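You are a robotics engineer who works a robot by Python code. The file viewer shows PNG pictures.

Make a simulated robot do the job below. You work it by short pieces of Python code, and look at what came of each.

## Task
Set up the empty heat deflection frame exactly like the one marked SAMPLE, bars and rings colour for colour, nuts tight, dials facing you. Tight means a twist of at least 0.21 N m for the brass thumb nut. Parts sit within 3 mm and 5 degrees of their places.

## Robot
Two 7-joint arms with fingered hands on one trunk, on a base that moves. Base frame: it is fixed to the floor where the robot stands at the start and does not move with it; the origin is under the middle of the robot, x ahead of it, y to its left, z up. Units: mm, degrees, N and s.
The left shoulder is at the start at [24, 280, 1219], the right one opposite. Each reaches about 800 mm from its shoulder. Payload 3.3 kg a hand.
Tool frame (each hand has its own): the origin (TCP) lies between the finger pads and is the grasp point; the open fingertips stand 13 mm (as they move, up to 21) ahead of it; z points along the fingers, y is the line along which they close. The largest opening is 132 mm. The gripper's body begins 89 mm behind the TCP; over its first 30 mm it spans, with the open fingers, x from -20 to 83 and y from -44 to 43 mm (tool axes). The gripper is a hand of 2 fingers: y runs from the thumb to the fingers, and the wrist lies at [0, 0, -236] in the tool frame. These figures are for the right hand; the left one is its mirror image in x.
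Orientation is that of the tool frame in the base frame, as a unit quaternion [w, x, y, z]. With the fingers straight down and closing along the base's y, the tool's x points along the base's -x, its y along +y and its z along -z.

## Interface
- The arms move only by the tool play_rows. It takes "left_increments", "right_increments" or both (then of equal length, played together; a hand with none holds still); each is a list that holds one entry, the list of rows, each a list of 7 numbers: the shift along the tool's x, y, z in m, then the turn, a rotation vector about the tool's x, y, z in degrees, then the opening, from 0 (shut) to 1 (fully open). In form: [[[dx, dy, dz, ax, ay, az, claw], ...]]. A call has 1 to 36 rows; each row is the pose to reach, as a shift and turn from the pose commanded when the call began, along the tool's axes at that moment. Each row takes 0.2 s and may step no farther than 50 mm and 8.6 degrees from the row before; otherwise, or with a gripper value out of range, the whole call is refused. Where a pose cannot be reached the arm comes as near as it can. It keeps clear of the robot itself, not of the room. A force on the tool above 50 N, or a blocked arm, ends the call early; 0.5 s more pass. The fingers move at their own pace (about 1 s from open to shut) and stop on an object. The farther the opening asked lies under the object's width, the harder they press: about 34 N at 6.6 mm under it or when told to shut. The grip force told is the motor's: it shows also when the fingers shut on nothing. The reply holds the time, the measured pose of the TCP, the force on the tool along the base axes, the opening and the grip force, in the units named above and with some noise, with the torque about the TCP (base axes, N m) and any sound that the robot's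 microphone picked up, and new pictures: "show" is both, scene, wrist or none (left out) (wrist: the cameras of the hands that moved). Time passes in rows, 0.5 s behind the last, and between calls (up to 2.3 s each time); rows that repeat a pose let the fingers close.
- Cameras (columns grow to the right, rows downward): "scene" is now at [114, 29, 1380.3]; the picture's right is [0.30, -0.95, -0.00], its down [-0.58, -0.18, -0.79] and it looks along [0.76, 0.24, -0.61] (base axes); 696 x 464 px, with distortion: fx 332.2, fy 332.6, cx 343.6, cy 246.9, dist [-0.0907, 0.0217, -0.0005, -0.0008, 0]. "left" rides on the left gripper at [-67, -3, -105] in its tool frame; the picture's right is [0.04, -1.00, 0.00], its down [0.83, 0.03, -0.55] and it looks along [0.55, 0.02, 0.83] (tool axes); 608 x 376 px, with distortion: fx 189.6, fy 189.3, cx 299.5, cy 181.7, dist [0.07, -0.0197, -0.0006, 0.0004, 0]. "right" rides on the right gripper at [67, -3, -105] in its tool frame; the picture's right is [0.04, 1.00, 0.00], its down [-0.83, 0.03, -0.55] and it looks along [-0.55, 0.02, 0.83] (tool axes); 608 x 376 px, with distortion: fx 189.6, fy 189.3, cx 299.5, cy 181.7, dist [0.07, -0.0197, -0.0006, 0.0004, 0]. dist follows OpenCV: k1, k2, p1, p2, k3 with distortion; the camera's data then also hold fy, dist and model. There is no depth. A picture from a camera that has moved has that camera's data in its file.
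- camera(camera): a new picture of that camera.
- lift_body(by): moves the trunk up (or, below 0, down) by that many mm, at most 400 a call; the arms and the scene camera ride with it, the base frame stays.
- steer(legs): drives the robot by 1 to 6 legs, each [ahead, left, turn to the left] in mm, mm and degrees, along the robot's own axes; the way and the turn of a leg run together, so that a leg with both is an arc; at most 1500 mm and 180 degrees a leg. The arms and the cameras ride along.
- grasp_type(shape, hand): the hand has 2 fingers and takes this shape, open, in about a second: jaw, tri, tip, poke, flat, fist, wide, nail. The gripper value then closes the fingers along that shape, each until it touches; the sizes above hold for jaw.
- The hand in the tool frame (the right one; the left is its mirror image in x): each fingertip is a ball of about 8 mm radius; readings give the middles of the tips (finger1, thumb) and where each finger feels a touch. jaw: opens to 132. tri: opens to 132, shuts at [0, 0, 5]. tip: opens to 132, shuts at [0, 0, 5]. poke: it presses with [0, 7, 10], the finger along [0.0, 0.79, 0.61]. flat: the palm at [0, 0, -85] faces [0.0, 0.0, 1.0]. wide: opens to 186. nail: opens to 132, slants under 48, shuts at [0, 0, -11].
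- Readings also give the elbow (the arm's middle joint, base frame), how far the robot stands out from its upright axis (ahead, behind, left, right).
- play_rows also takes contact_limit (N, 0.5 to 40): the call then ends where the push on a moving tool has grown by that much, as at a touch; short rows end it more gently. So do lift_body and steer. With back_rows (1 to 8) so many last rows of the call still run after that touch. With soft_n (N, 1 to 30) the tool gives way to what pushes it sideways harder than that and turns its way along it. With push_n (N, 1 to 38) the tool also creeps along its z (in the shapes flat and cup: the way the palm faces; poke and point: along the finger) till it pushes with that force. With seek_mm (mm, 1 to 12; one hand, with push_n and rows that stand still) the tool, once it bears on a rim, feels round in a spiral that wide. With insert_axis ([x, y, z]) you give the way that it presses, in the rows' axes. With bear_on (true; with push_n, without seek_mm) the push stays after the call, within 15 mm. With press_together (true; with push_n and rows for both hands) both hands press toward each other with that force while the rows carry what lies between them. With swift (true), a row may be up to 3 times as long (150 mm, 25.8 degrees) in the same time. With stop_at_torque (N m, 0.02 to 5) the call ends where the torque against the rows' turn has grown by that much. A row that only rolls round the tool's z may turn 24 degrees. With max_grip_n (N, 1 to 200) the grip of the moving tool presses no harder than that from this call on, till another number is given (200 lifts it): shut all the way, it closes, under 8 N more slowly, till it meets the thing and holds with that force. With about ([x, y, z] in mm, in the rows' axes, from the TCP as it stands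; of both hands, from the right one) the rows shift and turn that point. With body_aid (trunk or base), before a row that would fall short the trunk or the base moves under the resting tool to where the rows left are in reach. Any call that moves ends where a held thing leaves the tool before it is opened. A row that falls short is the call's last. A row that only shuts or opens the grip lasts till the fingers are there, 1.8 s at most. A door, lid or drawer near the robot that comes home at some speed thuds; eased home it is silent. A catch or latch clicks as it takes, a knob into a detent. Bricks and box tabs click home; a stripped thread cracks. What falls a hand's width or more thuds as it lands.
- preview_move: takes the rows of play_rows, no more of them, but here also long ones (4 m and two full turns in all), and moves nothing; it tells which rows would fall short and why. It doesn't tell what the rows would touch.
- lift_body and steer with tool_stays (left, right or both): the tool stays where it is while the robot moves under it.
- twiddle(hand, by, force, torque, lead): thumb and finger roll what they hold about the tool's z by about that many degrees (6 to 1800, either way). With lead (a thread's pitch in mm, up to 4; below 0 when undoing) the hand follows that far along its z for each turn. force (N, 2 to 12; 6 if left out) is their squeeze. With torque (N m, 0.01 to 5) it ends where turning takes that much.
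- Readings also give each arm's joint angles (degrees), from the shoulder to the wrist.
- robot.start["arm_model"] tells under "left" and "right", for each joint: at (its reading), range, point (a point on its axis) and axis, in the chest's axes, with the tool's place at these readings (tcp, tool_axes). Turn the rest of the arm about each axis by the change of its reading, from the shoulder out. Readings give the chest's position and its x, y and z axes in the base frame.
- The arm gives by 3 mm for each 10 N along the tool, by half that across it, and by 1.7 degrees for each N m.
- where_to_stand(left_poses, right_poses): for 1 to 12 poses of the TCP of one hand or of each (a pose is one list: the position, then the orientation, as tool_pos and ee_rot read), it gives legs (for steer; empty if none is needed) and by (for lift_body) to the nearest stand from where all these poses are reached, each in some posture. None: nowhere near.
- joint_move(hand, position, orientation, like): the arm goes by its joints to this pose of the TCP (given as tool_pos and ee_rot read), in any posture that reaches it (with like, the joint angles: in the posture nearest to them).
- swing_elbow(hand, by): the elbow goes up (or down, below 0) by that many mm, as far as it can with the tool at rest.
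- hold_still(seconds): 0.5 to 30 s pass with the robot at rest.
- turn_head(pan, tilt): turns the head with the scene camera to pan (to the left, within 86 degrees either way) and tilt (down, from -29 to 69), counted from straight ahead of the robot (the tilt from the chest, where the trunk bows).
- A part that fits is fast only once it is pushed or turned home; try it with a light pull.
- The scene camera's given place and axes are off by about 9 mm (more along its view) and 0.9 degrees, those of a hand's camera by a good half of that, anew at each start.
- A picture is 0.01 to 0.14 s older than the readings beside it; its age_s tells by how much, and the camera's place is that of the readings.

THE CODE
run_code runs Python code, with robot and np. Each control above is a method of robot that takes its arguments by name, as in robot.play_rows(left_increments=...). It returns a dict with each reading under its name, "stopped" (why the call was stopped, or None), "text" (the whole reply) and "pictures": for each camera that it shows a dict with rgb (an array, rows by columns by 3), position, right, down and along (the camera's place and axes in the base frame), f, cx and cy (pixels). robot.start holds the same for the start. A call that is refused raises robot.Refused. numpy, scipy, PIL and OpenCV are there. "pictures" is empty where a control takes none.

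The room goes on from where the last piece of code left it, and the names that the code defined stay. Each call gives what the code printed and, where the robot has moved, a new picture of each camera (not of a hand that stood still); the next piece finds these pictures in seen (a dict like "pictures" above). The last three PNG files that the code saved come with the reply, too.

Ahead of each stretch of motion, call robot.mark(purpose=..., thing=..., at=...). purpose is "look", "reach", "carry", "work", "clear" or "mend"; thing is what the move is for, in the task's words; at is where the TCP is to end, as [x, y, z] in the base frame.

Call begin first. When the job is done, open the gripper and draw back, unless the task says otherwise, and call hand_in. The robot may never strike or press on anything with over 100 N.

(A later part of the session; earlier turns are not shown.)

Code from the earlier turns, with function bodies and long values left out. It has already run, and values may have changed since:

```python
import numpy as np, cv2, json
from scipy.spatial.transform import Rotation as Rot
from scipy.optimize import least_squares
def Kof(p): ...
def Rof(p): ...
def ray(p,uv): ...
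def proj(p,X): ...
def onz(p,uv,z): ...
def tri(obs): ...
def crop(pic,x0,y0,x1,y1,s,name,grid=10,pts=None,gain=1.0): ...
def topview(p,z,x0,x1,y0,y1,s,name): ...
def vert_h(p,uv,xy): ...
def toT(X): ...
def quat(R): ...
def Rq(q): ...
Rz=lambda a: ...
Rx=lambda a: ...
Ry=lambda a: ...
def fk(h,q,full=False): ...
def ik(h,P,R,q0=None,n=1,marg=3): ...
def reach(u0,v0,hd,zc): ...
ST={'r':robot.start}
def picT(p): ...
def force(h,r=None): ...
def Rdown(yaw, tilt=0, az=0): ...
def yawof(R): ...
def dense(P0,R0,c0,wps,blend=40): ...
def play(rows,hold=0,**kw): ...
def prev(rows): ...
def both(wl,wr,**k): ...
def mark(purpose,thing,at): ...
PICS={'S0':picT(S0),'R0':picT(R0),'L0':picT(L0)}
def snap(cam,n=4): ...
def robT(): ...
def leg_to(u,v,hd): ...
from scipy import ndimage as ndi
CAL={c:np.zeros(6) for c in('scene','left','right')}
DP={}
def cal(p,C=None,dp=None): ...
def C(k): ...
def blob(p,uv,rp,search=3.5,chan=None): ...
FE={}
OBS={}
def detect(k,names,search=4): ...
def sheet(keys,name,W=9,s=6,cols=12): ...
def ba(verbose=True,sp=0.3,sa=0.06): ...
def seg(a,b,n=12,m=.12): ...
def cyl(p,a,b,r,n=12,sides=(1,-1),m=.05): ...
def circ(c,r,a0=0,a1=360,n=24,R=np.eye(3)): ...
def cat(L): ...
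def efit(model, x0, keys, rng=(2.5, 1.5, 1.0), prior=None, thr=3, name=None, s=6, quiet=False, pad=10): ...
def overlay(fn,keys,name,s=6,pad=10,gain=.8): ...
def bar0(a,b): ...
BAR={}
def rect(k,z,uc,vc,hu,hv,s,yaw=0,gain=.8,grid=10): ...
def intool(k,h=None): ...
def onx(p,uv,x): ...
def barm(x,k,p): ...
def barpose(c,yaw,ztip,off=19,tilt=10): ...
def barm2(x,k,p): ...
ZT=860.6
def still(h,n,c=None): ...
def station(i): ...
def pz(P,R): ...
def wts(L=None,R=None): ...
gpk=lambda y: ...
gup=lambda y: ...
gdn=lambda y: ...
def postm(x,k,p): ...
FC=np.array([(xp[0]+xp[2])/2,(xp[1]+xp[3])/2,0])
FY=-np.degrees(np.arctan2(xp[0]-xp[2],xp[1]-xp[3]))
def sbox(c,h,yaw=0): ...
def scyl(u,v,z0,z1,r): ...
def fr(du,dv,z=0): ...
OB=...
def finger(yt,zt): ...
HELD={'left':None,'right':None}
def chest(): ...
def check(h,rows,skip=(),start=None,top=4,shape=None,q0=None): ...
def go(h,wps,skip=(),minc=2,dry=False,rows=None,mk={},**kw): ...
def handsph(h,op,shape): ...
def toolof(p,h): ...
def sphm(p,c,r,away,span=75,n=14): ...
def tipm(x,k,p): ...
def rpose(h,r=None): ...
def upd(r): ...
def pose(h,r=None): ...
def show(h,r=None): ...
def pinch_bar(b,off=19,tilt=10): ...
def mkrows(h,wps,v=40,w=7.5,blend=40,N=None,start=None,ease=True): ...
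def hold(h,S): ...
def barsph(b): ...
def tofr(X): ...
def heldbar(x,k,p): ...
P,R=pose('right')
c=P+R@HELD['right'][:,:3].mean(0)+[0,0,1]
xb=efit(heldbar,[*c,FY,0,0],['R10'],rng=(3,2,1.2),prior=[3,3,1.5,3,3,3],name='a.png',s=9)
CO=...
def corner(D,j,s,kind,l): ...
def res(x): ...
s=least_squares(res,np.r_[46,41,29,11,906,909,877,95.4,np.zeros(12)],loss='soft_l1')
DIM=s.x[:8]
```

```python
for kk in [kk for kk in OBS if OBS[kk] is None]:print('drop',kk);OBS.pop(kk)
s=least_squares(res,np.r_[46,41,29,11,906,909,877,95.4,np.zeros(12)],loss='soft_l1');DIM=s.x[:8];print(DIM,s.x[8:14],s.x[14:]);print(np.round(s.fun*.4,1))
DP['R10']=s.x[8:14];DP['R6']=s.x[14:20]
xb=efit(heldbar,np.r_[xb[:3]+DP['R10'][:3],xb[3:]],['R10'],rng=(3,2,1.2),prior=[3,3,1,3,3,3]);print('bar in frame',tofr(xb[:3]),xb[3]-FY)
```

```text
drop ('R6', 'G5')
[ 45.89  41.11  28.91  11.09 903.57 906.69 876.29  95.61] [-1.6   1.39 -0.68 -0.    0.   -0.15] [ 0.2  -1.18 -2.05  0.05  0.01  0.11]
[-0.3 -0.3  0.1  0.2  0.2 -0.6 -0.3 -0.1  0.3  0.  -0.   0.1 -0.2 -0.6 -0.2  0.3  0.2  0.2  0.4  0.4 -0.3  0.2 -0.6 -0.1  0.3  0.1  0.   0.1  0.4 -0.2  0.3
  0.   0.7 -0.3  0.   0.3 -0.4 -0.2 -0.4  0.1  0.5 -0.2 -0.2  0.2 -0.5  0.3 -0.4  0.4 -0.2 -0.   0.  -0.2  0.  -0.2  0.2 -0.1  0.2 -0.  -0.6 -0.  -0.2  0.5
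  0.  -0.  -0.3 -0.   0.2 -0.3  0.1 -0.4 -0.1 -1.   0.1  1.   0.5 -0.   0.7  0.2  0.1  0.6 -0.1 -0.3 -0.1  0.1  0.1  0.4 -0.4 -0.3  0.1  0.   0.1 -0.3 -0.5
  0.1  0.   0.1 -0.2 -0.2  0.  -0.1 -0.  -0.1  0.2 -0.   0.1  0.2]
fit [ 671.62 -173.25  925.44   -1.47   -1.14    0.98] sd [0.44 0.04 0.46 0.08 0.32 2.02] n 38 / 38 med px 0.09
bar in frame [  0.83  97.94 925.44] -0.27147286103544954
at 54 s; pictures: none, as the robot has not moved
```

```python
ZF=901.0
def nudge(h,d,dyaw=0,about=None,c=None,via=None,v=6,**kw):
    P,R=pose(h);about=P if about is None else np.array(about,float);Q=Rz(dyaw);P2=about+Q@(P-about)+np.array(d,float)
    wp=[(P2,Q@R,c)] if via is None else [(P2+np.array(via,float),Q@R),(P2,Q@R,c)]
    return go(h,wp,mk=dict(v=v,w=3,blend=3),**kw)
t=tofr(xb[:3]);d=Rz(FY)@[-t[0],DIM[7]-t[1],ZF+4+7-t[2]]
mark('carry','yellow test bar',pose('right')[0]+d-[0,0,7])
r=nudge('right',d,FY-xb[3],xb[:3],via=[0,0,5],minc=-5)
PICS['R11']=snap('right')
def supm(j,s,D=None):
    L2,L1,L0,W,Ze,Zs,Zp,SP=DIM;f=lambda u,v,z:fr(s*u,SP*(1-j)+v,z);return f
def framem(st,p):
    # edges of the supports that the hand camera sees well
    L2,L1,L0,W,Ze,Zs,Zp,SP=DIM;L=[]
    for j,s in st:
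        f=supm(j,s);cv=tofr(p['position'])[1]-SP*(1-j);near=L2 if s<0 else L0
        if s<0:L+=[seg(f(L2,-W,Ze),f(L2,W,Ze),7),seg(f(L2,-W,Zp),f(L2,W,Zp),7)]
        for l in(-1,1):
            if cv*l<W:L.append(seg(f(L1-1,l*W,Zs),f(L0,l*W,Zs),5))
            if s<0:L+=[seg(f(L2,l*W,Zp+2),f(L2,l*W,Ze-3),6),seg(f(L0,l*(W-3),Zs),f(L0,l*W,Zs),2,.3)]
    return L
def locate(k,edges,rng=(4,2.5,1.5),name=None,s=5,prior=(2,2,2,.2,.2,.3)):
    PICS[k]['name']=k;DP.pop(k,None);p0=C(k);o=p0['position']
    def m(x,kk,p):
        Q=Rot.from_rotvec(np.radians(x[3:])).as_matrix();return [((X-o-x[:3])@Q+o,T@Q) for X,T in edges(p0)]
    x=efit(m,np.zeros(6),[k],rng=rng,prior=prior,name=name,s=s);DP[k]=x;return x
locate('R11',lambda p:framem([(0,-1),(1,-1),(2,1)],p),name='a.png')
P,R=pose('right');xb=efit(heldbar,np.r_[xb[:3]+d,FY,xb[4:]],['R11'],rng=(4,2,1.2),prior=[3,3,1,3,3,3],name='b.png',s=8);print('bar in frame',tofr(xb[:3]),xb[3]-FY)
```

```text
clear: held/sup0f -1@4, held/sup0b -1@4, hand/postlo0 3@4, hand/post0 6@1 | rows 4 ik 0.1 q [85, -6, -126, 100, -61, -19, 122]
right P [ 655.53 -173.89  907.27] (read [-0.1 -0.8 -1.4] ) yaw -1.46 zax [10.12 -0.34] F [-0.25  0.33  0.7 ] open 3.5 grip 3.0 q [85, -6, -126, 101, -61, -20, 123] stop None
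   off [-0.11  1.04 -0.47] touch [[0.5, 4.1, -3.2], [0.5, -6.1, -3.8]] elbow [ 696. -308. 1322.]
fit [-0.7   0.75  0.09 -0.03  0.2  -0.14] sd [0.32 0.2  0.14 0.1  0.15 0.06] n 75 / 80 med px 0.17
fit [ 670.72 -175.19  912.58   -1.62   -0.62    1.33] sd [0.54 0.05 0.56 0.08 0.38 2.14] n 38 / 38 med px 0.07
bar in frame [ -0.03  95.98 912.58] -0.42550336599678773
at 55 s; pictures: scene, right, a.png, b.png
```

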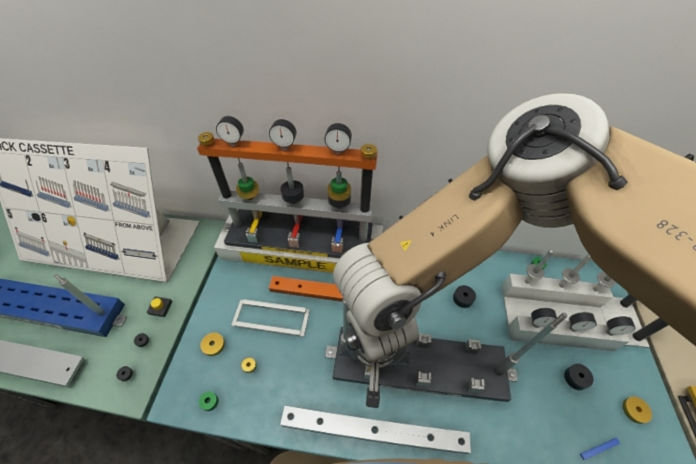

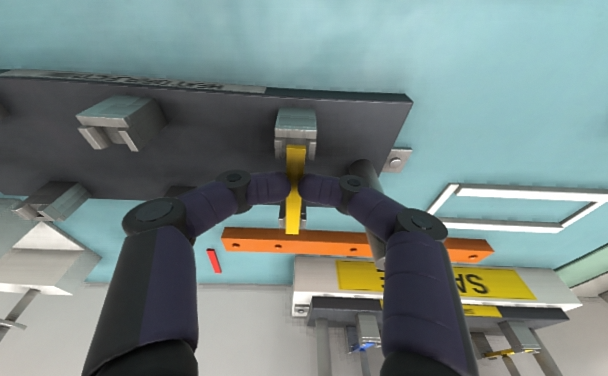

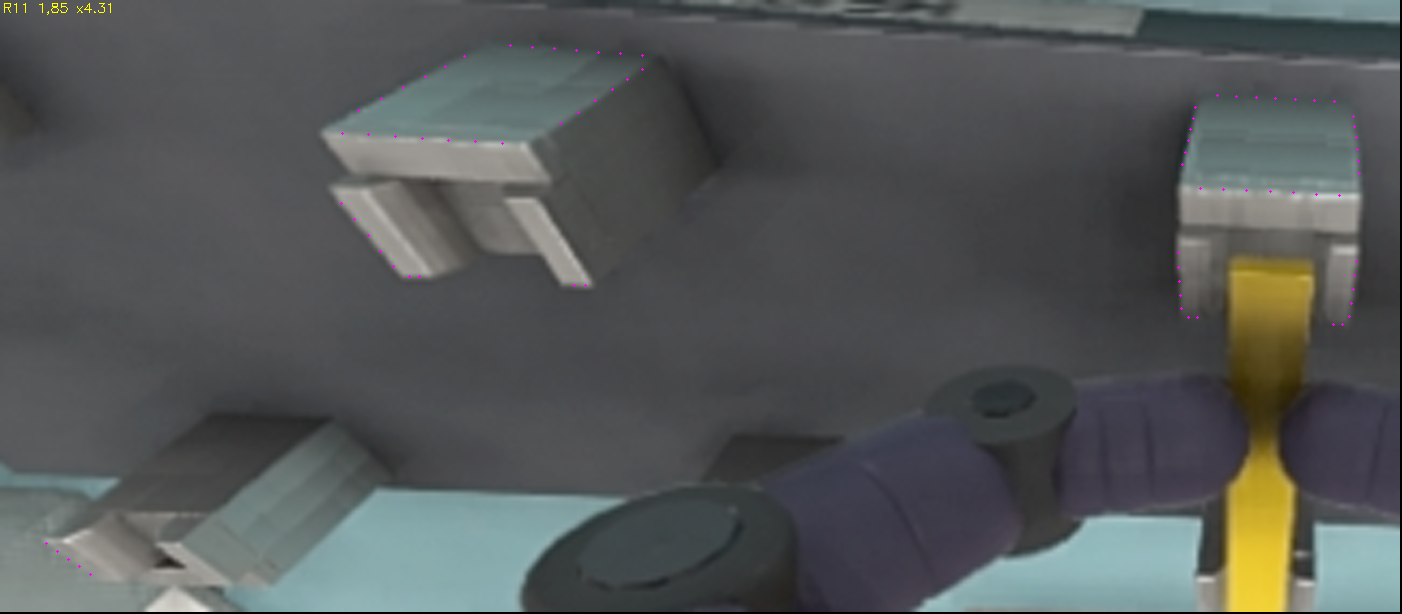

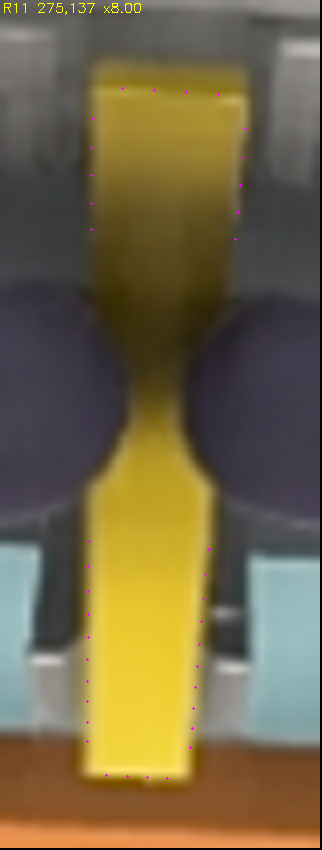

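```python
t=tofr(xb[:3]);d=Rz(FY)@[-t[0],DIM[7]-t[1],ZF+4+.3-t[2]]
r=nudge('right',d,FY-xb[3],xb[:3],v=3,minc=-9,contact_limit=2.5)
mark('clear','yellow test bar',pose('right')[0])
r=play(still('right',2,15/132));HELD['right']=None
PICS['R12']=snap('right');locate('R12',lambda p:framem([(0,-1),(1,-1),(2,1)],p))
xb=efit(heldbar,np.r_[station(0)[:2],ZF+4,FY,0,0],['R12'],rng=(3,2,1.2),prior=[3,3,2,3,3,3]);print('bar in frame',tofr(xb[:3]),xb[3]-FY)
crop(PICS['R12'],240,110,350,250,7,'a.png',gain=1.4)
```

```text
clear: held/sup0f -8@3, held/sup0b -8@4, hand/postlo0 3@1, hand/sup0f 4@4 | rows 4 ik 0.1 q [84, -6, -127, 98, -60, -20, 120]
right P [ 653.87 -174.    899.38] (read [-0.3 -2.6 -0.3] ) yaw -0.91 zax [10.06 -0.29] F [-0.38  0.81  0.8 ] open 3.4 grip 2.2 q [84, -6, -127, 100, -60, -21, 122] stop None
   off [-1.68  0.38 -0.62] touch [[-0.4, 4.6, -4.3], [0.6, -4.8, -4.1]] elbow [ 692. -310. 1316.]
right P [ 654.12 -174.28  899.54] (read [-0.3 -2.6 -0.2] ) yaw -0.93 zax [10.11 -0.29] F [-0.21 -0.6   0.7 ] open 14.8 grip 0.0 q [84, -6, -127, 100, -61, -21, 122] stop None
fit [ 0.45 -0.25  0.87 -0.1   0.29 -0.12] sd [0.3  0.19 0.12 0.09 0.14 0.06] n 79 / 80 med px 0.15
fit [ 671.9  -176.14  904.61   -1.4    -2.6     0.87] sd [0.48 0.04 0.51 0.08 0.36 1.96] n 38 / 38 med px 0.08
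bar in frame [  1.16  95.06 904.61] -0.2100918541337169
at 57 s; pictures: scene, right, a.png
```

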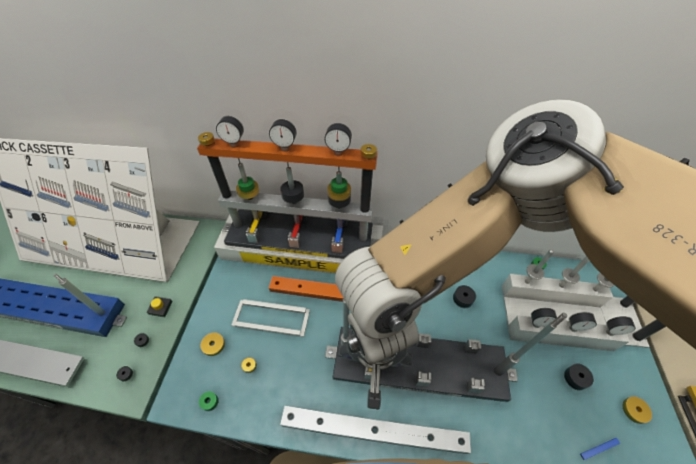

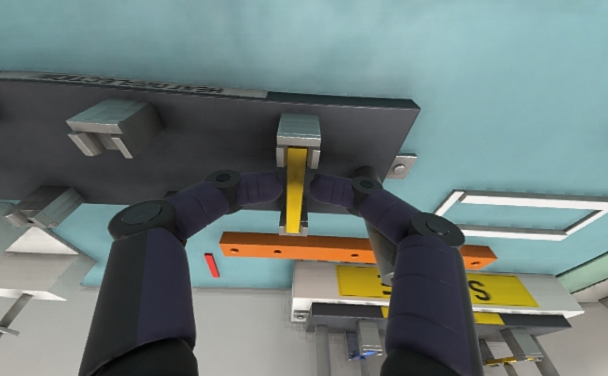

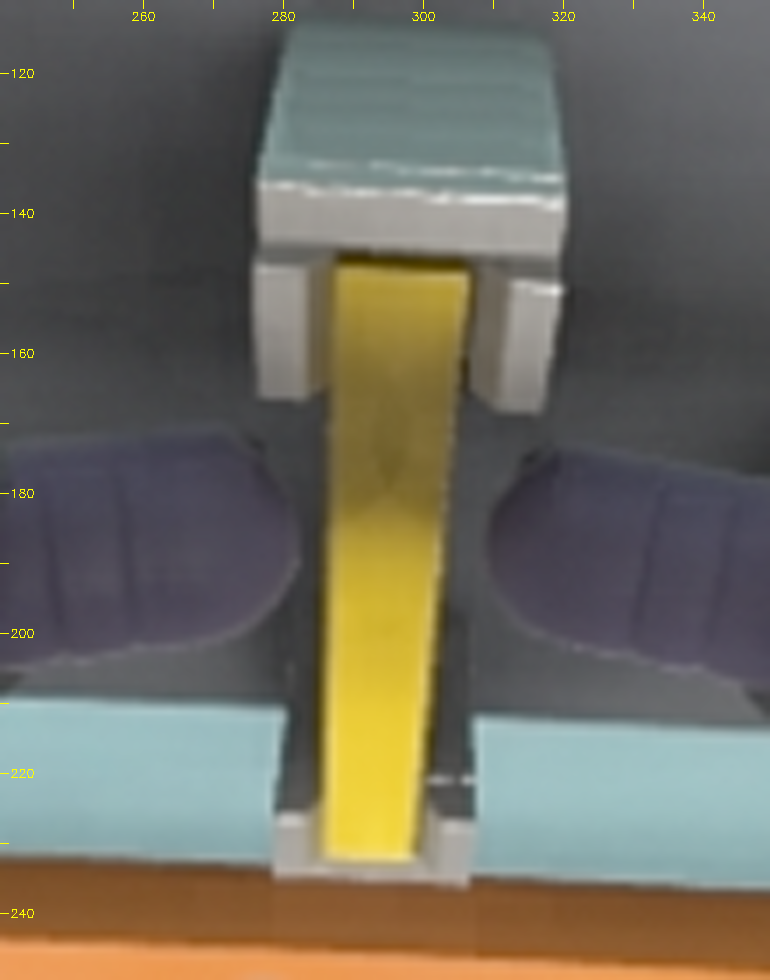

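```python
def seatpts(j,dz=0):
    f=lambda u,v,z:fr(u,DIM[7]*(1-j)+v,z)
    return np.array([f(u,v,ZF+4+(dz if u>0 else 0)) for u in(-40,40) for v in(-5,0,5)]+[f(s*DIM[0],v,DIM[4]) for s in(-1,1) for v in(-11,-6,6,11)]+[f(s*DIM[2],v,DIM[5]) for s in(-1,1) for v in(-11,11)])
print(proj(C('R12'),seatpts(0))[:6],proj(C('R12'),seatpts(0,2.6))[3:6])
crop(PICS['R12'],265,125,330,245,9,'a.png',gain=1.2,pts=proj(C('R12'),seatpts(0)))
```

```text
[[288.04 147.94]
 [297.81 148.51]
 [307.55 149.05]
 [286.5  232.73]
 [292.76 233.  ]
 [299.01 233.28]] [[286.28 235.66]
 [292.62 235.93]
 [298.95 236.21]]
at 57 s; pictures: a.png
```

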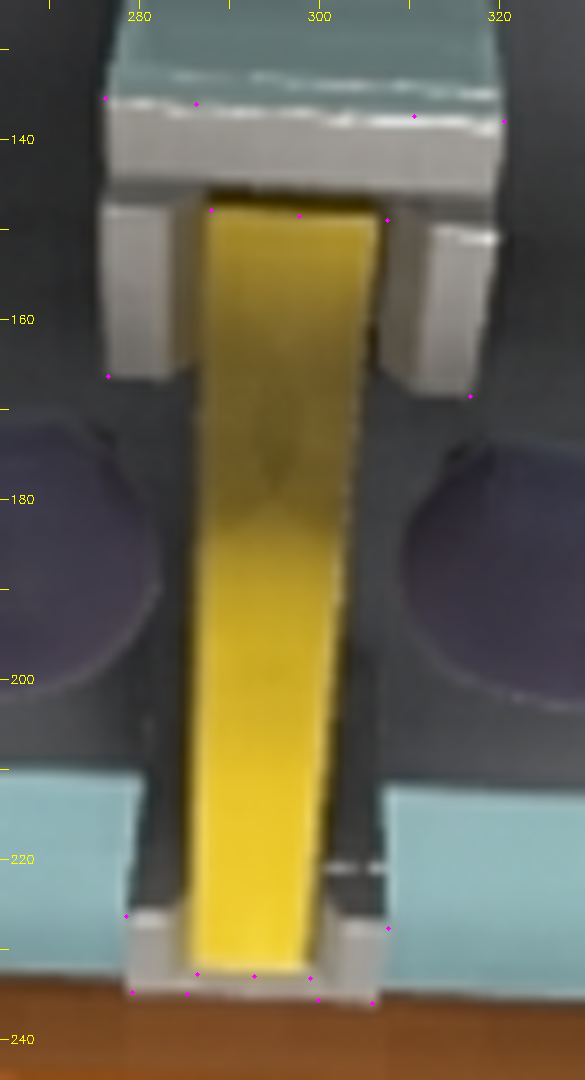

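```python
OB['barY']=sbox(fr(0,DIM[7],ZF+2),(40,5,2),FY)
b=BAR['b'].copy();b[2]+=180;BAR['b']=b
P,R=pose('right');Ph,Rh=barpose(b,b[2],ZT+8+20)
mark('reach','blue test bar',Ph)
wp=[(P+[-4,0,24],R,16/132,12),([600,-215,945],Rdown(8,10,8),.15,30),([555,-420,935],Rdown(60,10,60),.16,40),(Ph+[0,8,14],Rh,21/132,35),(Ph,Rh,21/132,12)]
r=go('right',wp,mk=dict(blend=25),minc=1)
PICS['R13']=snap('right')
b=efit(barm2,BAR['b'],['R13'],rng=(6,3,1.5),prior=[5,5,3,1,1,.3],name='a.png')
```

```text
clear: hand/sup0f 4@1, hand/barY 4@1, hand/postlo0 5@1, hand/post0 10@1 | rows 22 ik 4.4 q [87, 98, -146, 111, -33, -8, -95]
right hand would fall short: row 10, 11, 12, 13 (row 10: joint 3, 4 at its end (1 is at the shoulder); short by 10.0 mm and 2.0 degrees; another posture of the arm reaches the last pose; with body_aid the robot looks for a place from which the rows are in reach)
Traceback (most recent call last):
  File "code47", line 7, in <module>
    r=go('right',wp,mk=dict(blend=25),minc=1)
  File "code28", line 75, in go
    if not ok or c<minc:raise RuntimeError('not played')
                        ^^^^^^^^^^^^^^^^^^^^^^^^^^^^^^^^
RuntimeError: not played
at 57 s; pictures: scene
```

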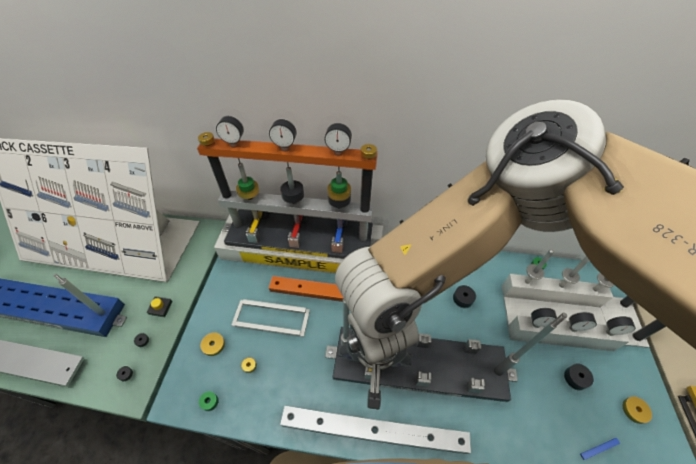

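```python
wp=[(P+[-4,0,24],R,16/132,12),([615,-205,938],Rdown(3,10,3),.14,30),([577,-325,925],Rdown(28,8,28),.15,40),([568,-445,905],Rdown(75,8,75),.16,40),(Ph+[0,10,12],Rh,21/132,35),(Ph,Rh,21/132,12)]
r=go('right',wp,mk=dict(blend=25),minc=1)
PICS['R13']=snap('right')
b=efit(barm2,BAR['b'],['R13'],rng=(6,3,1.5),prior=[5,5,3,1,1,.3],name='a.png')
```

```text
clear: hand/sup0f 4@1, hand/barY 4@1, hand/postlo0 5@1, hand/post0 10@1 | rows 22 ik 0.2 q [83, 97, -143, 111, -32, -7, -94]
right P [ 555.6  -608.97  878.84] (read [-1.6  1.1 -1.1] ) yaw 112.95 zax [-4.05  9.33] F [ 0.06  0.72 -0.5 ] open 20.0 grip 0.0 q [56, 95, -120, 112, -27, -7, -93] stop None
   off [ 1.89 -3.03  1.57] touch None elbow [ 500. -719. 1359.]
fit [ 549.26 -590.48  113.12   79.84   10.21  864.59] sd [0.13 0.29 0.16 0.34 0.11 0.3 ] n 36 / 36 med px 0.12
at 63 s; pictures: scene, right, a.png
```

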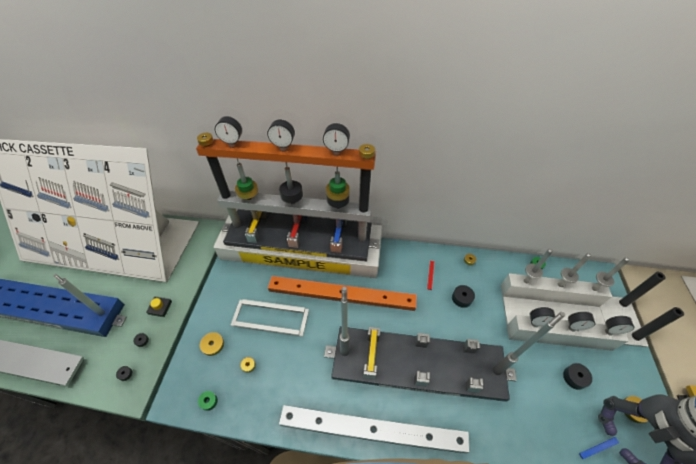

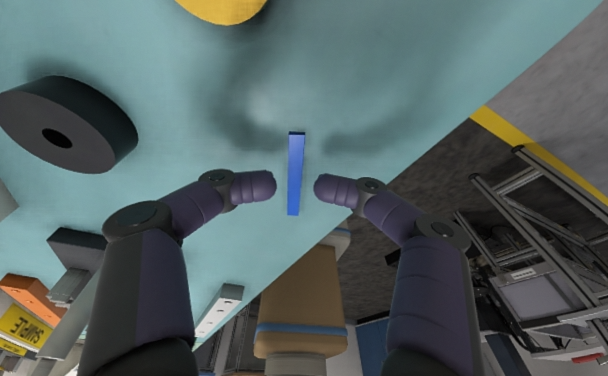

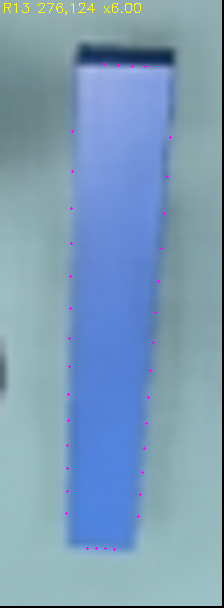

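```python
BAR['b']=b;mark('reach','blue test bar',barpose(b,b[2],ZT+9)[0])
pinch_bar(b);hold('right',barsph(b))
P,R=pose('right');Ph,Rh=barpose(station(2)[:2]+[-2,1],FY,ZF+11+19)
wp=[(P+[0,0,26],R,0,8),([570,-480,905],Rdown(85,10,85),0,30),([580,-385,925],Rdown(40,10,40),0,30),([615,-362,930],Rdown(5,10,5),0,25),(Ph,Rh,0,12)]
ok=go('right',wp,skip=['table'],mk=dict(blend=25),dry=True)
```

```text
clear: hand/b1 39@4, hand/y2 58@4, hand/rackF 113@4, hand/dial1 121@1 | rows 4 ik 0.1 q [54, 91, -122, 108, -23, -7, -91]
right P [ 555.04 -605.22  859.38] (read [-1.6  0.5  0.4] ) yaw 112.87 zax [-4.12  8.94] F [ 0.54 -0.93  0.3 ] open 20.0 grip 0.0 q [53, 91, -122, 109, -23, -8, -92] stop None
   off [-0.16  1.22 -0.4 ] touch None elbow [ 516. -711. 1345.]
right P [ 554.43 -606.98  858.6 ] (read [-1.1  1.9 -0.9] ) yaw 112.91 zax [-4.15  8.87] F [ 0.08 -0.7   2.6 ] open 20.6 grip 0.0 q [53, 91, -122, 109, -23, -8, -92] stop None
[[4.2, 12.9, -3.4], [4.8, -13.6, -2.5]] [0.42, -0.43, 1.89]
right P [ 555.7  -606.99  858.31] (read [-0.8  2.1  0.2] ) yaw 112.96 zax [-4.08  8.83] F [-1.07  0.58  1.7 ] open 6.4 grip 5.0 q [53, 91, -122, 109, -23, -8, -92] stop None
[[0.0, 2.4, -4.6], [0.8, -6.9, -5.5]] [[-0.4, 9.7, -11.9], [0.3, -11.7, -12.3]] [0.0, -0.11, 2.66]
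clear: hand/postlo1 9@23, held/sup2f 10@23, held/sup2b 11@23, hand/post1 11@23 | rows 23 ik 0.2 q [76, 37, -119, 129, -70, -41, 107]
at 67 s; pictures: scene, right
```

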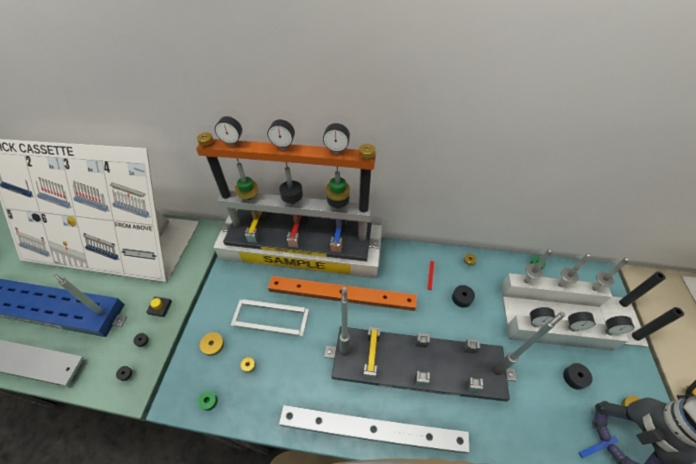

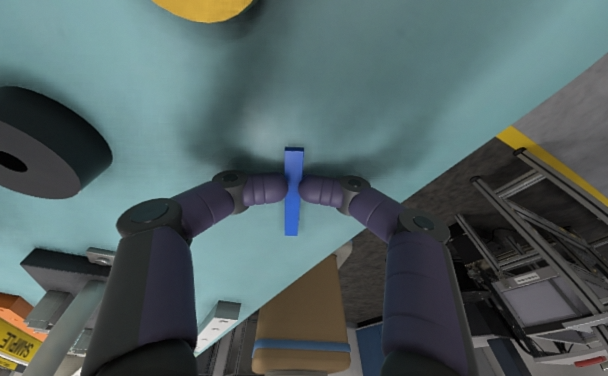

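```python
mark('carry','blue test bar',Ph)
r=go('right',wp,skip=['table'],mk=dict(blend=25))
def armclear(h,dP=(0,0,0)):
    cp,cR=chest();pts=fk(h,ST['r'][h+'_joint angles'],True)[2]@cR.T+cp+np.array(dP);tt=np.linspace(0,1,15)[:,None];X=np.r_[pts[1]+(pts[3]-pts[1])*tt,pts[3]+(pts[5]-pts[3])*tt]
    print('arm axis distance',sorted([(round(float(f(X).min())),n) for n,f in OB.items()])[:3])
armclear('right',(0,0,-22))
PICS['R14']=snap('right')
locate('R14',lambda p:framem([(2,-1),(1,-1)],p),name='a.png')
P,R=pose('right');c=P+R@HELD['right'][:,:3].mean(0)+[0,0,1]+DP['R14'][:3]
xb=efit(heldbar,[*c,FY,0,0],['R14'],rng=(4,2,1.2),prior=[3,3,1,3,3,3],name='b.png',s=8);print('bar in frame',tofr(xb[:3]),xb[3]-FY)
```

```text
clear: hand/postlo1 9@23, held/sup2f 10@23, held/sup2b 11@23, hand/post1 11@23 | rows 23 ik 0.2 q [76, 37, -119, 129, -70, -41, 107]
right P [ 646.   -361.67  920.13] (read [-0.6 -1.  -1.5] ) yaw -1.31 zax [10.02 -0.02] F [0.28 0.03 0.4 ] open 3.3 grip 3.1 q [77, 36, -121, 131, -69, -43, 109] stop None
   off [-1.78  2.71  0.46] touch [[1.0, 3.9, -4.2], [0.5, -5.7, -4.7]] elbow [ 705. -518. 1298.]
arm axis distance [(64, 'post1'), (197, 'postlo1'), (221, 'sup2f')]
fit [ 3.05 -0.11  1.48 -0.01  1.84 -0.22] sd [0.52 0.34 0.3  0.13 0.25 0.08] n 75 / 75 med px 0.19
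fit [ 671.94 -364.87  921.19   -2.13    0.09   -0.29] sd [0.75 0.05 0.72 0.09 1.35 2.99] n 32 / 38 med px 0.11
bar in frame [  5.14 -93.63 921.19] -0.9357319046467372
at 73 s; pictures: scene, right, a.png, b.png
```

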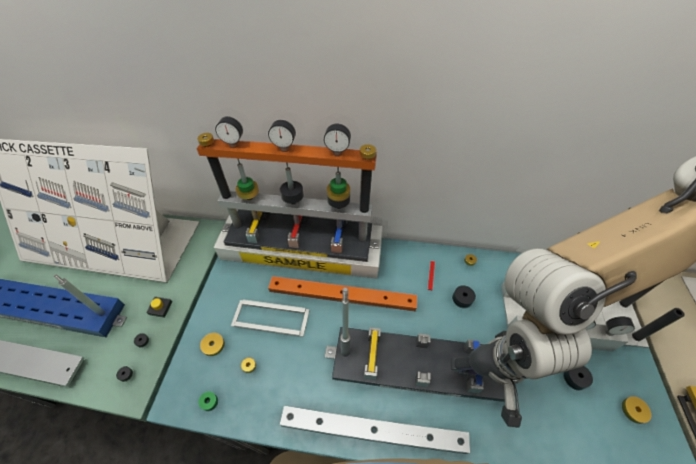

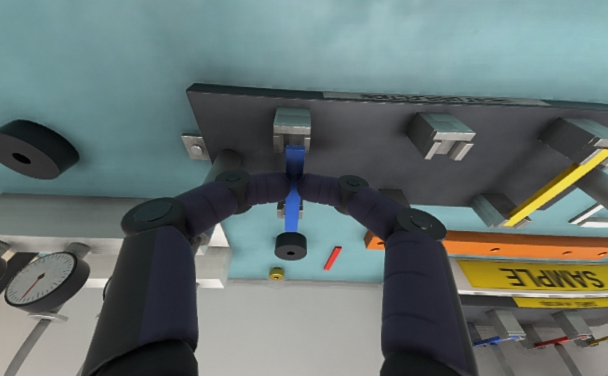

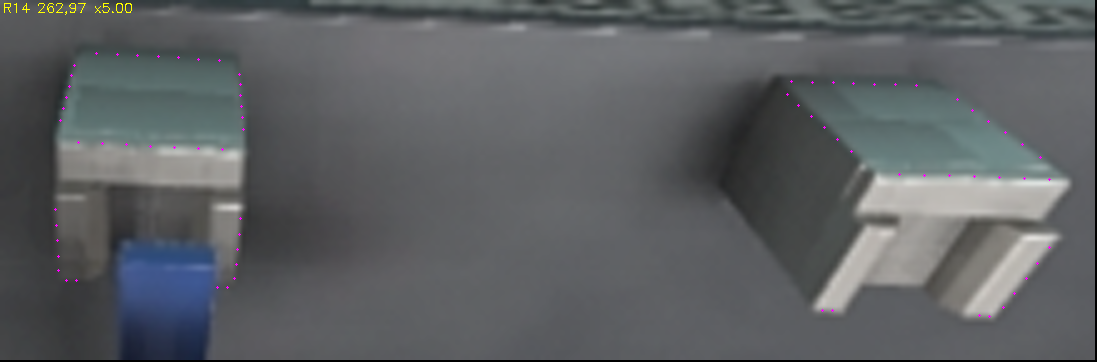

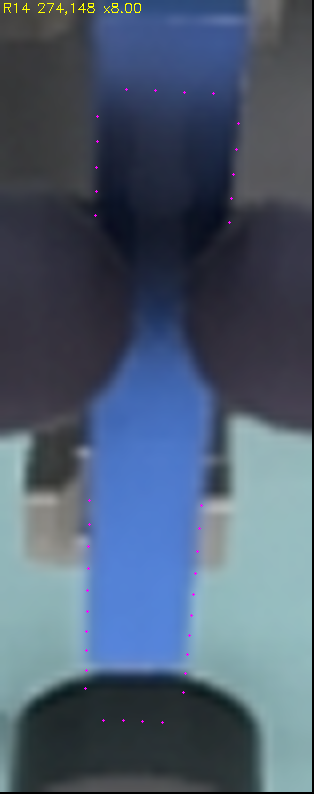

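```python
def efit(model,x0,keys,rng=(2.5,1.5,1.0),prior=None,thr=3,name=None,s=6,quiet=False,pad=10):
    x=np.array(x0,float);cams={k:C(k) for k in keys};ims={k:cams[k]['rgb'].astype(np.float32) for k in keys}
    spl={k:[ndi.spline_filter(ims[k][...,c],3) for c in range(3)] for k in keys}
    for rg in rng:
        T={}
        for k in keys:
            p=cams[k];X,t=cat(model(x,k,p));uv=proj(p,X);d=proj(p,X+.2*t)-uv;d/=np.linalg.norm(d,axis=1)[:,None];nn=np.c_[-d[:,1],d[:,0]]
            o=np.arange(-rg-1.5,rg+1.51,.125);pr=0
            for tt in(-.5,0,.5):
                g=(uv[:,None]+o[None,:,None]*nn[:,None]+tt*d[:,None])
                pr=pr+np.stack([ndi.map_coordinates(spl[k][c],[g[...,1],g[...,0]],order=3,mode='nearest',prefilter=False) for c in range(3)],-1)/3
            gr=np.linalg.norm(ndi.gaussian_filter1d(pr,3,axis=1,order=1)*8,axis=2)/1.7;pk=(gr>=np.roll(gr,1,1))&(gr>=np.roll(gr,-1,1))&(np.abs(o)<=rg)
            gr2=np.where(pk,gr*np.exp(-.5*(o/rg)**2),0);i=gr2.argmax(1);a=np.arange(len(i))
            good=(gr2[a,i]>thr)&(uv[:,0]>2)&(uv[:,1]>2)&(uv[:,0]<ims[k].shape[1]-3)&(uv[:,1]<ims[k].shape[0]-3)
            T[k]=(uv+o[i][:,None]*nn,nn,good)
        def res(y):
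            o=[(((proj(cams[k],cat(model(y,k,cams[k]))[0])-T[k][0])*T[k][1]).sum(1)*T[k][2])/.4 for k in keys]
            if prior is not None:o.append(np.tile((y-np.array(x0))/np.array(prior)/10,100))
            return np.concatenate(o)
        so=least_squares(res,x,loss='cauchy',f_scale=max(1.0,rg*.7));x=so.x
    n=sum(T[k][2].sum() for k in keys);nt=sum(len(T[k][2]) for k in keys);rr=res(x)[:nt];sd=np.sqrt(np.diag(np.linalg.pinv(so.jac.T@so.jac)))
    if not quiet:print('fit',x,'sd',sd,'n',n,'/',nt,'inl',int((np.abs(rr[rr!=0])<1.5).sum()),'med px',(np.median(np.abs(rr[rr!=0]))*.4).round(2))
    if name:overlay(lambda k,p:cat(model(x,k,p))[0],keys,name,s,pad)
    return x
def unocc(k,L,h=None):
    # drop points that the hand's own fingers hide
    h=h or PICS[k]['cam'];P,R=toolof(PICS[k],h);S=handsph(h,PICS[k].get('open',ST['r'][h+'_opening']),ST['r'][h+'_shape'])[:36];c=S[:,:3]@R.T+P;o=PICS[k]['position']+Rof(PICS[k])@CAL[h][:3];X,T=cat(L)
    d=X-o;D=np.linalg.norm(d,axis=1);d/=D[:,None];tt=(c-o)@d.T;ds=np.sqrt(np.maximum(((c-o)**2).sum(1)[:,None]-tt**2,0));hid=((ds<S[:,3:4]+3.5)&(tt<D)).any(0)
    return [(X[~hid],T[~hid])]
print('plate corners',tofr(onz(C('R11'),(412,96),DIM[6])),tofr(onz(C('R12'),(420.5,107),DIM[6])))
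DP.pop('R14')
def platem(x,k,p):
    f=lambda u,v:fr(u,v,DIM[6]);return [seg(f(-x[0],-60),f(-x[0],160),20),seg(f(x[1],-85),f(x[1],-20),8),seg(f(-45,x[2]),f(-18,x[2]),6)]
PL=efit(platem,[51,51,165],['R10','R11'],rng=(4,2,1.2),name='a.png',s=3)
```

```text
plate corners [-55.16 162.56 876.29] [-52.86 164.16 876.29]
fit [ 51.7   49.81 164.94] sd [0.06 0.21 0.12] n 67 / 68 inl 56 med px 0.26
at 73 s; pictures: a.png
```

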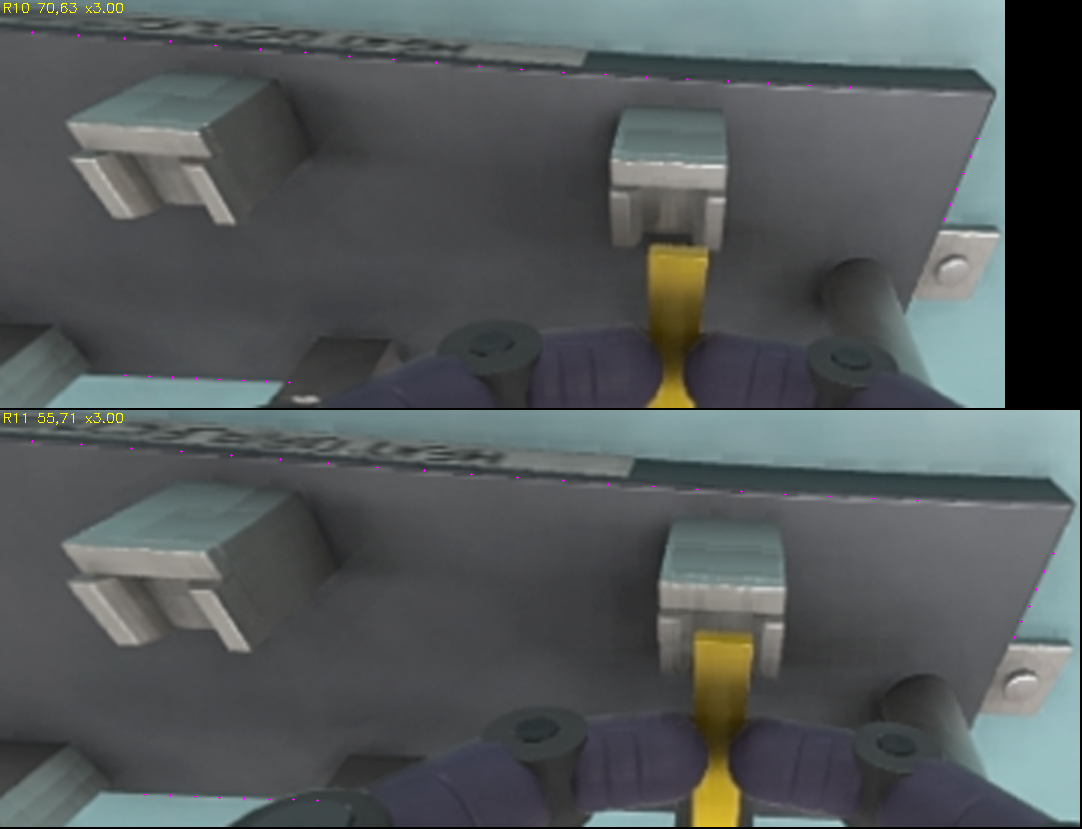

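```python
def frame_edges(k,p,st=((0,-1),(1,-1),(2,-1),(0,1),(1,1),(2,1))):
    L2,L1,L0,W,Ze,Zs,Zp,SP=DIM;L=[];c=tofr(p['position']);f=lambda u,v:fr(u,v,Zp)
    for j,s_ in st:
        g=supm(j,s_);cv=c[1]-SP*(1-j)
        if abs(cv)>130:continue
        if s_<0:L+=[seg(g(L2,-W,Ze),g(L2,W,Ze),7)]
        for l in(-1,1):
            if cv*l<W:L.append(seg(g(L1-1,l*W,Zs),g(L0,l*W,Zs),5))
            if s_<0:L+=[seg(g(L2,l*W,Zp+8),g(L2,l*W,Ze-3),5),seg(g(L0,l*(W-3),Zs),g(L0,l*W,Zs),2,.3)]
            else:L+=[seg(g(L0,l*(W-3),Zs),g(L0,l*W,Zs),2,.3)]
    L+=[seg(f(-PL[0],-160),f(-PL[0],160),30)]
    for v0,v1 in((-160,-118),(-72,-22),(22,72),(118,160)):L.append(seg(f(PL[1],v0),f(PL[1],v1),6))
    for l in(-1,1):L.append(seg(f(-48,l*PL[2]),f(-18,l*PL[2]),5))
    return unocc(k,L)
def heldfit(k,x0,name=None):
    dp=DP.pop(k,np.zeros(6));o=C(k)['position'];x=efit(heldbar,x0,[k],rng=(3,2,1.2),prior=[2,2,.8,3,2,3],name=name,s=8);DP[k]=dp
    Q=Rot.from_rotvec(np.radians(dp[3:])).as_matrix();x=x.copy();x[:3]=o+dp[:3]+Q@(x[:3]-o);x[3]+=dp[5];print('bar in frame',tofr(x[:3]),'yaw',(x[3]-FY).round(2),'pitch',x[4].round(2));return x
locate('R14',lambda p:frame_edges('R14',p),name='a.png',prior=(2,2,2,.15,.15,.25))
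c=P+R@HELD['right'][:,:3].mean(0)+[-1,0,.5];xb=heldfit('R14',[*c,FY,0,0],'b.png')
```

```text
fit [-0.02 -0.15 -0.23 -0.05  0.11 -0.09] sd [0.21 0.22 0.18 0.07 0.1  0.06] n 111 / 120 inl 102 med px 0.16
fit [ 662.92 -364.09  924.51   -1.86    0.93   -0.76] sd [0.58 0.07 0.6  0.13 0.41 2.37] n 37 / 38 inl 37 med px 0.09
bar in frame [ -4.07 -93.42 924.11] yaw -0.76 pitch 0.93
at 73 s; pictures: a.png, b.png
```

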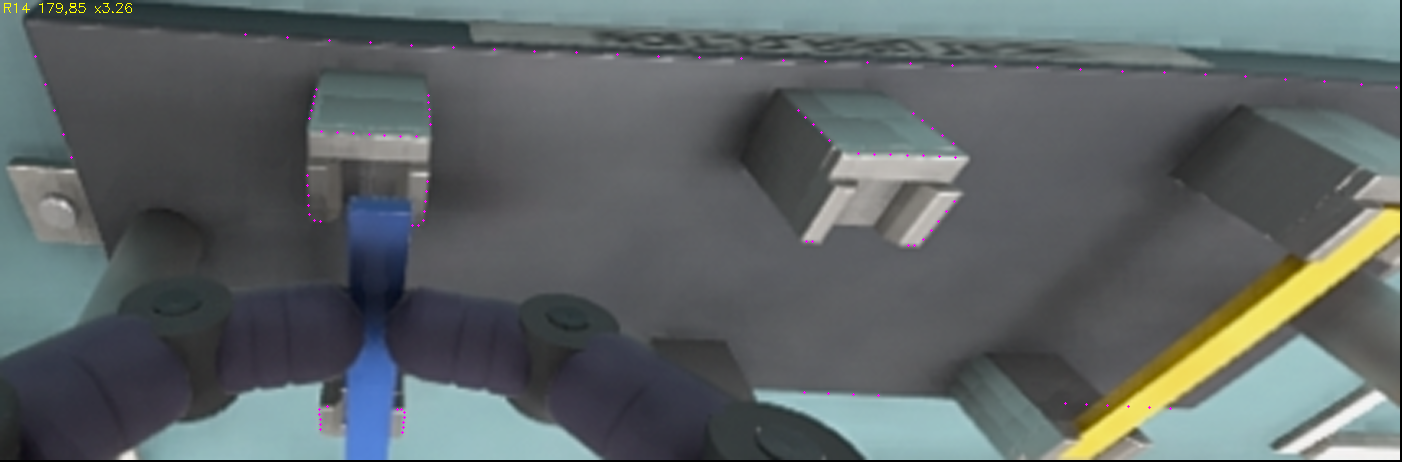

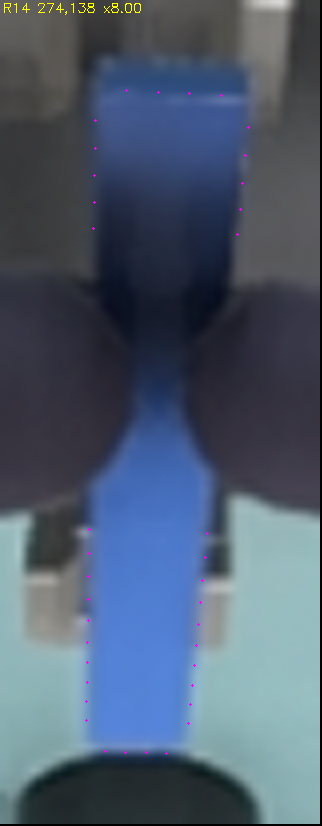

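```python
xb[0]+=.3;t=tofr(xb[:3]);d=Rz(FY)@[-t[0],-DIM[7]-t[1],ZF+4+7-t[2]]
r=nudge('right',d,FY-xb[3],xb[:3],via=[0,0,4],minc=-5)
armclear('right',(0,0,-7))
PICS['R15']=snap('right');locate('R15',lambda p:frame_edges('R15',p),name='a.png',prior=(2,2,2,.15,.15,.25))
P,R=pose('right');c=P+R@HELD['right'][:,:3].mean(0)+[-1,0,.5];xb=heldfit('R15',[*c,FY,0,0],'b.png')
```

```text
clear: held/sup2f -1@4, held/sup2b -1@4, hand/postlo1 5@4, hand/sup2f 6@4 | rows 4 ik 0.1 q [75, 38, -121, 127, -65, -43, 102]
right P [ 649.06 -363.24  906.87] (read [ 1.  -1.8 -0.8] ) yaw -0.81 zax [9.91 0.09] F [ 0.14  0.66 -0.4 ] open 3.3 grip 3.0 q [75, 37, -121, 128, -66, -44, 103] stop None
   off [-0.63  0.93 -1.15] touch [[1.3, 4.0, -4.0], [2.2, -6.1, -3.9]] elbow [ 703. -527. 1290.]
arm axis distance [(64, 'post1'), (197, 'postlo1'), (223, 'sup2f')]
fit [ 0.25 -1.    0.12 -0.15 -0.   -0.13] sd [0.18 0.18 0.16 0.07 0.09 0.06] n 105 / 120 inl 96 med px 0.18
fit [ 665.26 -365.52  911.52   -1.4     2.04   -0.27] sd [0.56 0.06 0.58 0.13 0.39 2.39] n 38 / 38 inl 37 med px 0.08
bar in frame [ -1.24 -95.84 911.65] yaw -0.34 pitch 2.04
at 74 s; pictures: scene, right, a.png, b.png
```

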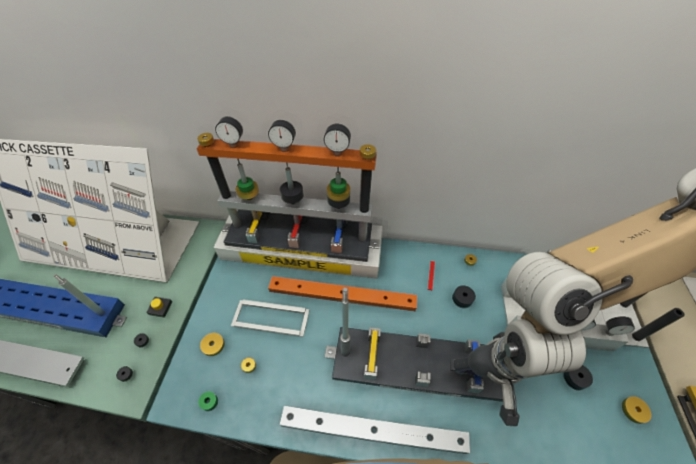

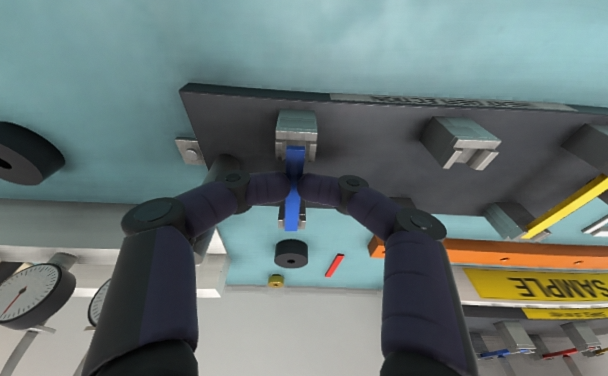

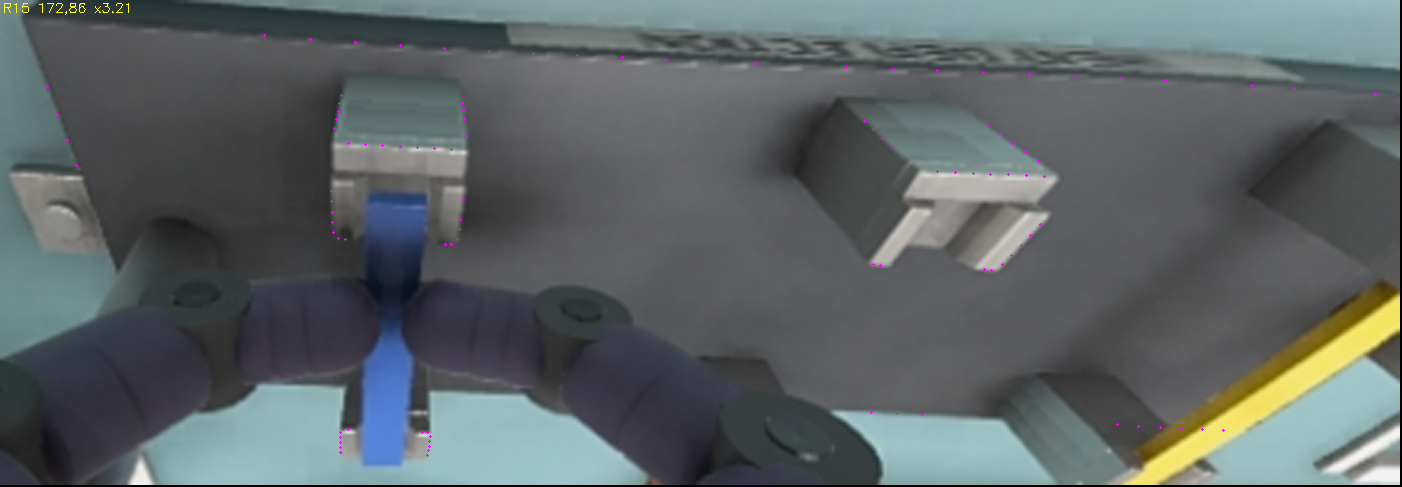

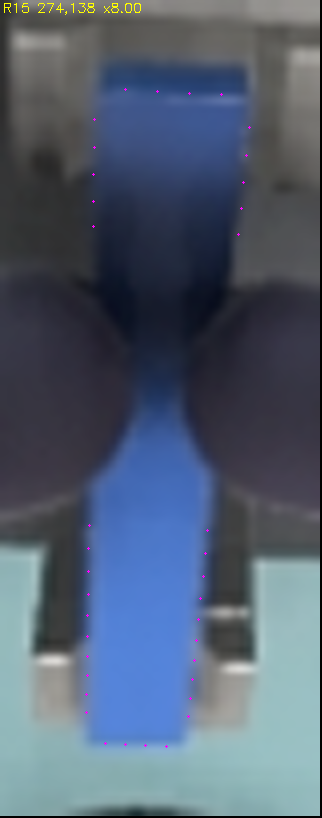

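```python
xb[0]+=.3;t=tofr(xb[:3]);d=Rz(FY)@[-t[0],-DIM[7]-t[1],ZF+4-.2-t[2]]
r=nudge('right',d,FY-xb[3],xb[:3],via=[0,0,4],v=3,minc=-9,contact_limit=2.5)
mark('clear','blue test bar',pose('right')[0])
r=play(still('right',2,15/132));HELD['right']=None
PICS['R16']=snap('right');locate('R16',lambda p:frame_edges('R16',p),prior=(2,2,2,.15,.15,.25))
crop(PICS['R16'],265,125,330,245,9,'a.png',gain=1.2,pts=proj(C('R16'),seatpts(2)))
OB['barB']=sbox(fr(0,-DIM[7],ZF+2),(40,5,2),FY)
b=BAR['r']
for tl in(0,10,15):
    print('tilt',tl);wts(R=[barpose(b,b[2],ZT+9,0,tl),barpose(b,b[2],ZT+80,0,tl),barpose(station(1),FY,913,0,tl)])
```

```text
clear: held/sup2f -9@4, held/sup2b -9@4, hand/sup2f 3@4, hand/postlo1 5@3 | rows 4 ik 0.1 q [74, 38, -121, 125, -64, -43, 100]
Traceback (most recent call last):
  File "code54", line 3, in <module>
    r=nudge('right',d,FY-xb[3],xb[:3],via=[0,0,4],v=3,minc=-9,contact_limit=2.5)
  File "code44", line 6, in nudge
    return go(h,wp,mk=dict(v=v,w=3,blend=3),**kw)
  File "code28", line 75, in go
    if not ok or c<minc:raise RuntimeError('not played')
                        ^^^^^^^^^^^^^^^^^^^^^^^^^^^^^^^^
RuntimeError: not played
at 74 s; pictures: scene
```

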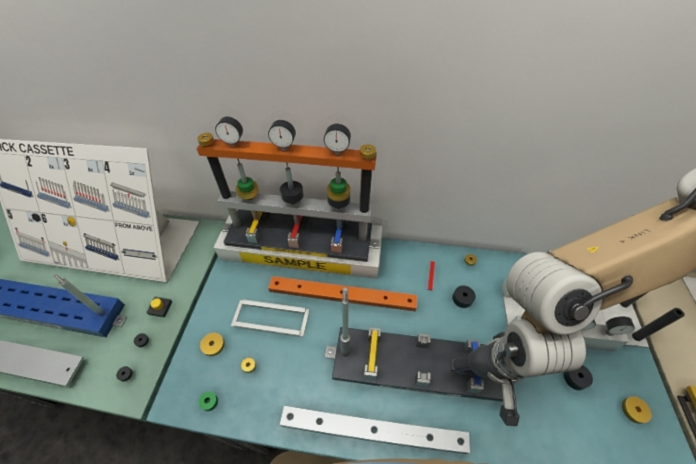

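```python
r=nudge('right',d,FY-xb[3],xb[:3],via=[0,0,4],v=3,skip=[('held','sup2f'),('held','sup2b')],contact_limit=2.5)
mark('clear','blue test bar',pose('right')[0])
r=play(still('right',2,15/132));HELD['right']=None
PICS['R16']=snap('right');locate('R16',lambda p:frame_edges('R16',p),prior=(2,2,2,.15,.15,.25))
crop(PICS['R16'],265,125,330,245,9,'a.png',gain=1.2,pts=proj(C('R16'),seatpts(2)))
OB['barB']=sbox(fr(0,-DIM[7],ZF+2),(40,5,2),FY)
b=BAR['r']
for tl in(0,10,15):
    print('tilt',tl);wts(R=[barpose(b,b[2],ZT+9,0,tl),barpose(b,b[2],ZT+80,0,tl),barpose(station(1),FY,913,0,tl)])
```

```text
clear: hand/sup2f 3@4, hand/postlo1 5@3, hand/post1 9@3, arm/post1 12@4 | rows 4 ik 0.1 q [74, 38, -121, 125, -64, -43, 100]
right P [ 649.67 -363.38  900.12] (read [ 0.4 -1.1  0.4] ) yaw -0.32 zax [9.94 0.09] F [-0.42 -0.05  0.1 ] open 3.4 grip 3.2 q [74, 38, -121, 126, -64, -44, 100] stop None
   off [-0.31 -0.26  0.1 ] touch [[1.3, 4.0, -4.4], [-0.6, -5.2, -4.1]] elbow [ 701. -529. 1287.]
right P [ 649.67 -363.49  900.1 ] (read [ 0.4 -1.1  0.3] ) yaw -0.3 zax [9.93 0.1 ] F [-0.45 -0.41 -0.6 ] open 13.6 grip 0.0 q [74, 38, -121, 126, -64, -44, 100] stop None
fit [ 0.62 -0.63  0.28 -0.09 -0.04 -0.19] sd [0.17 0.17 0.16 0.07 0.1  0.06] n 108 / 120 inl 99 med px 0.23
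tilt 0
stand 341 -171 30 by -100.0
tilt 10
stand 341 -171 15 by -200.0
tilt 15
stand 341 -171 15 by -100.0
at 76 s; pictures: scene, right, a.png
```

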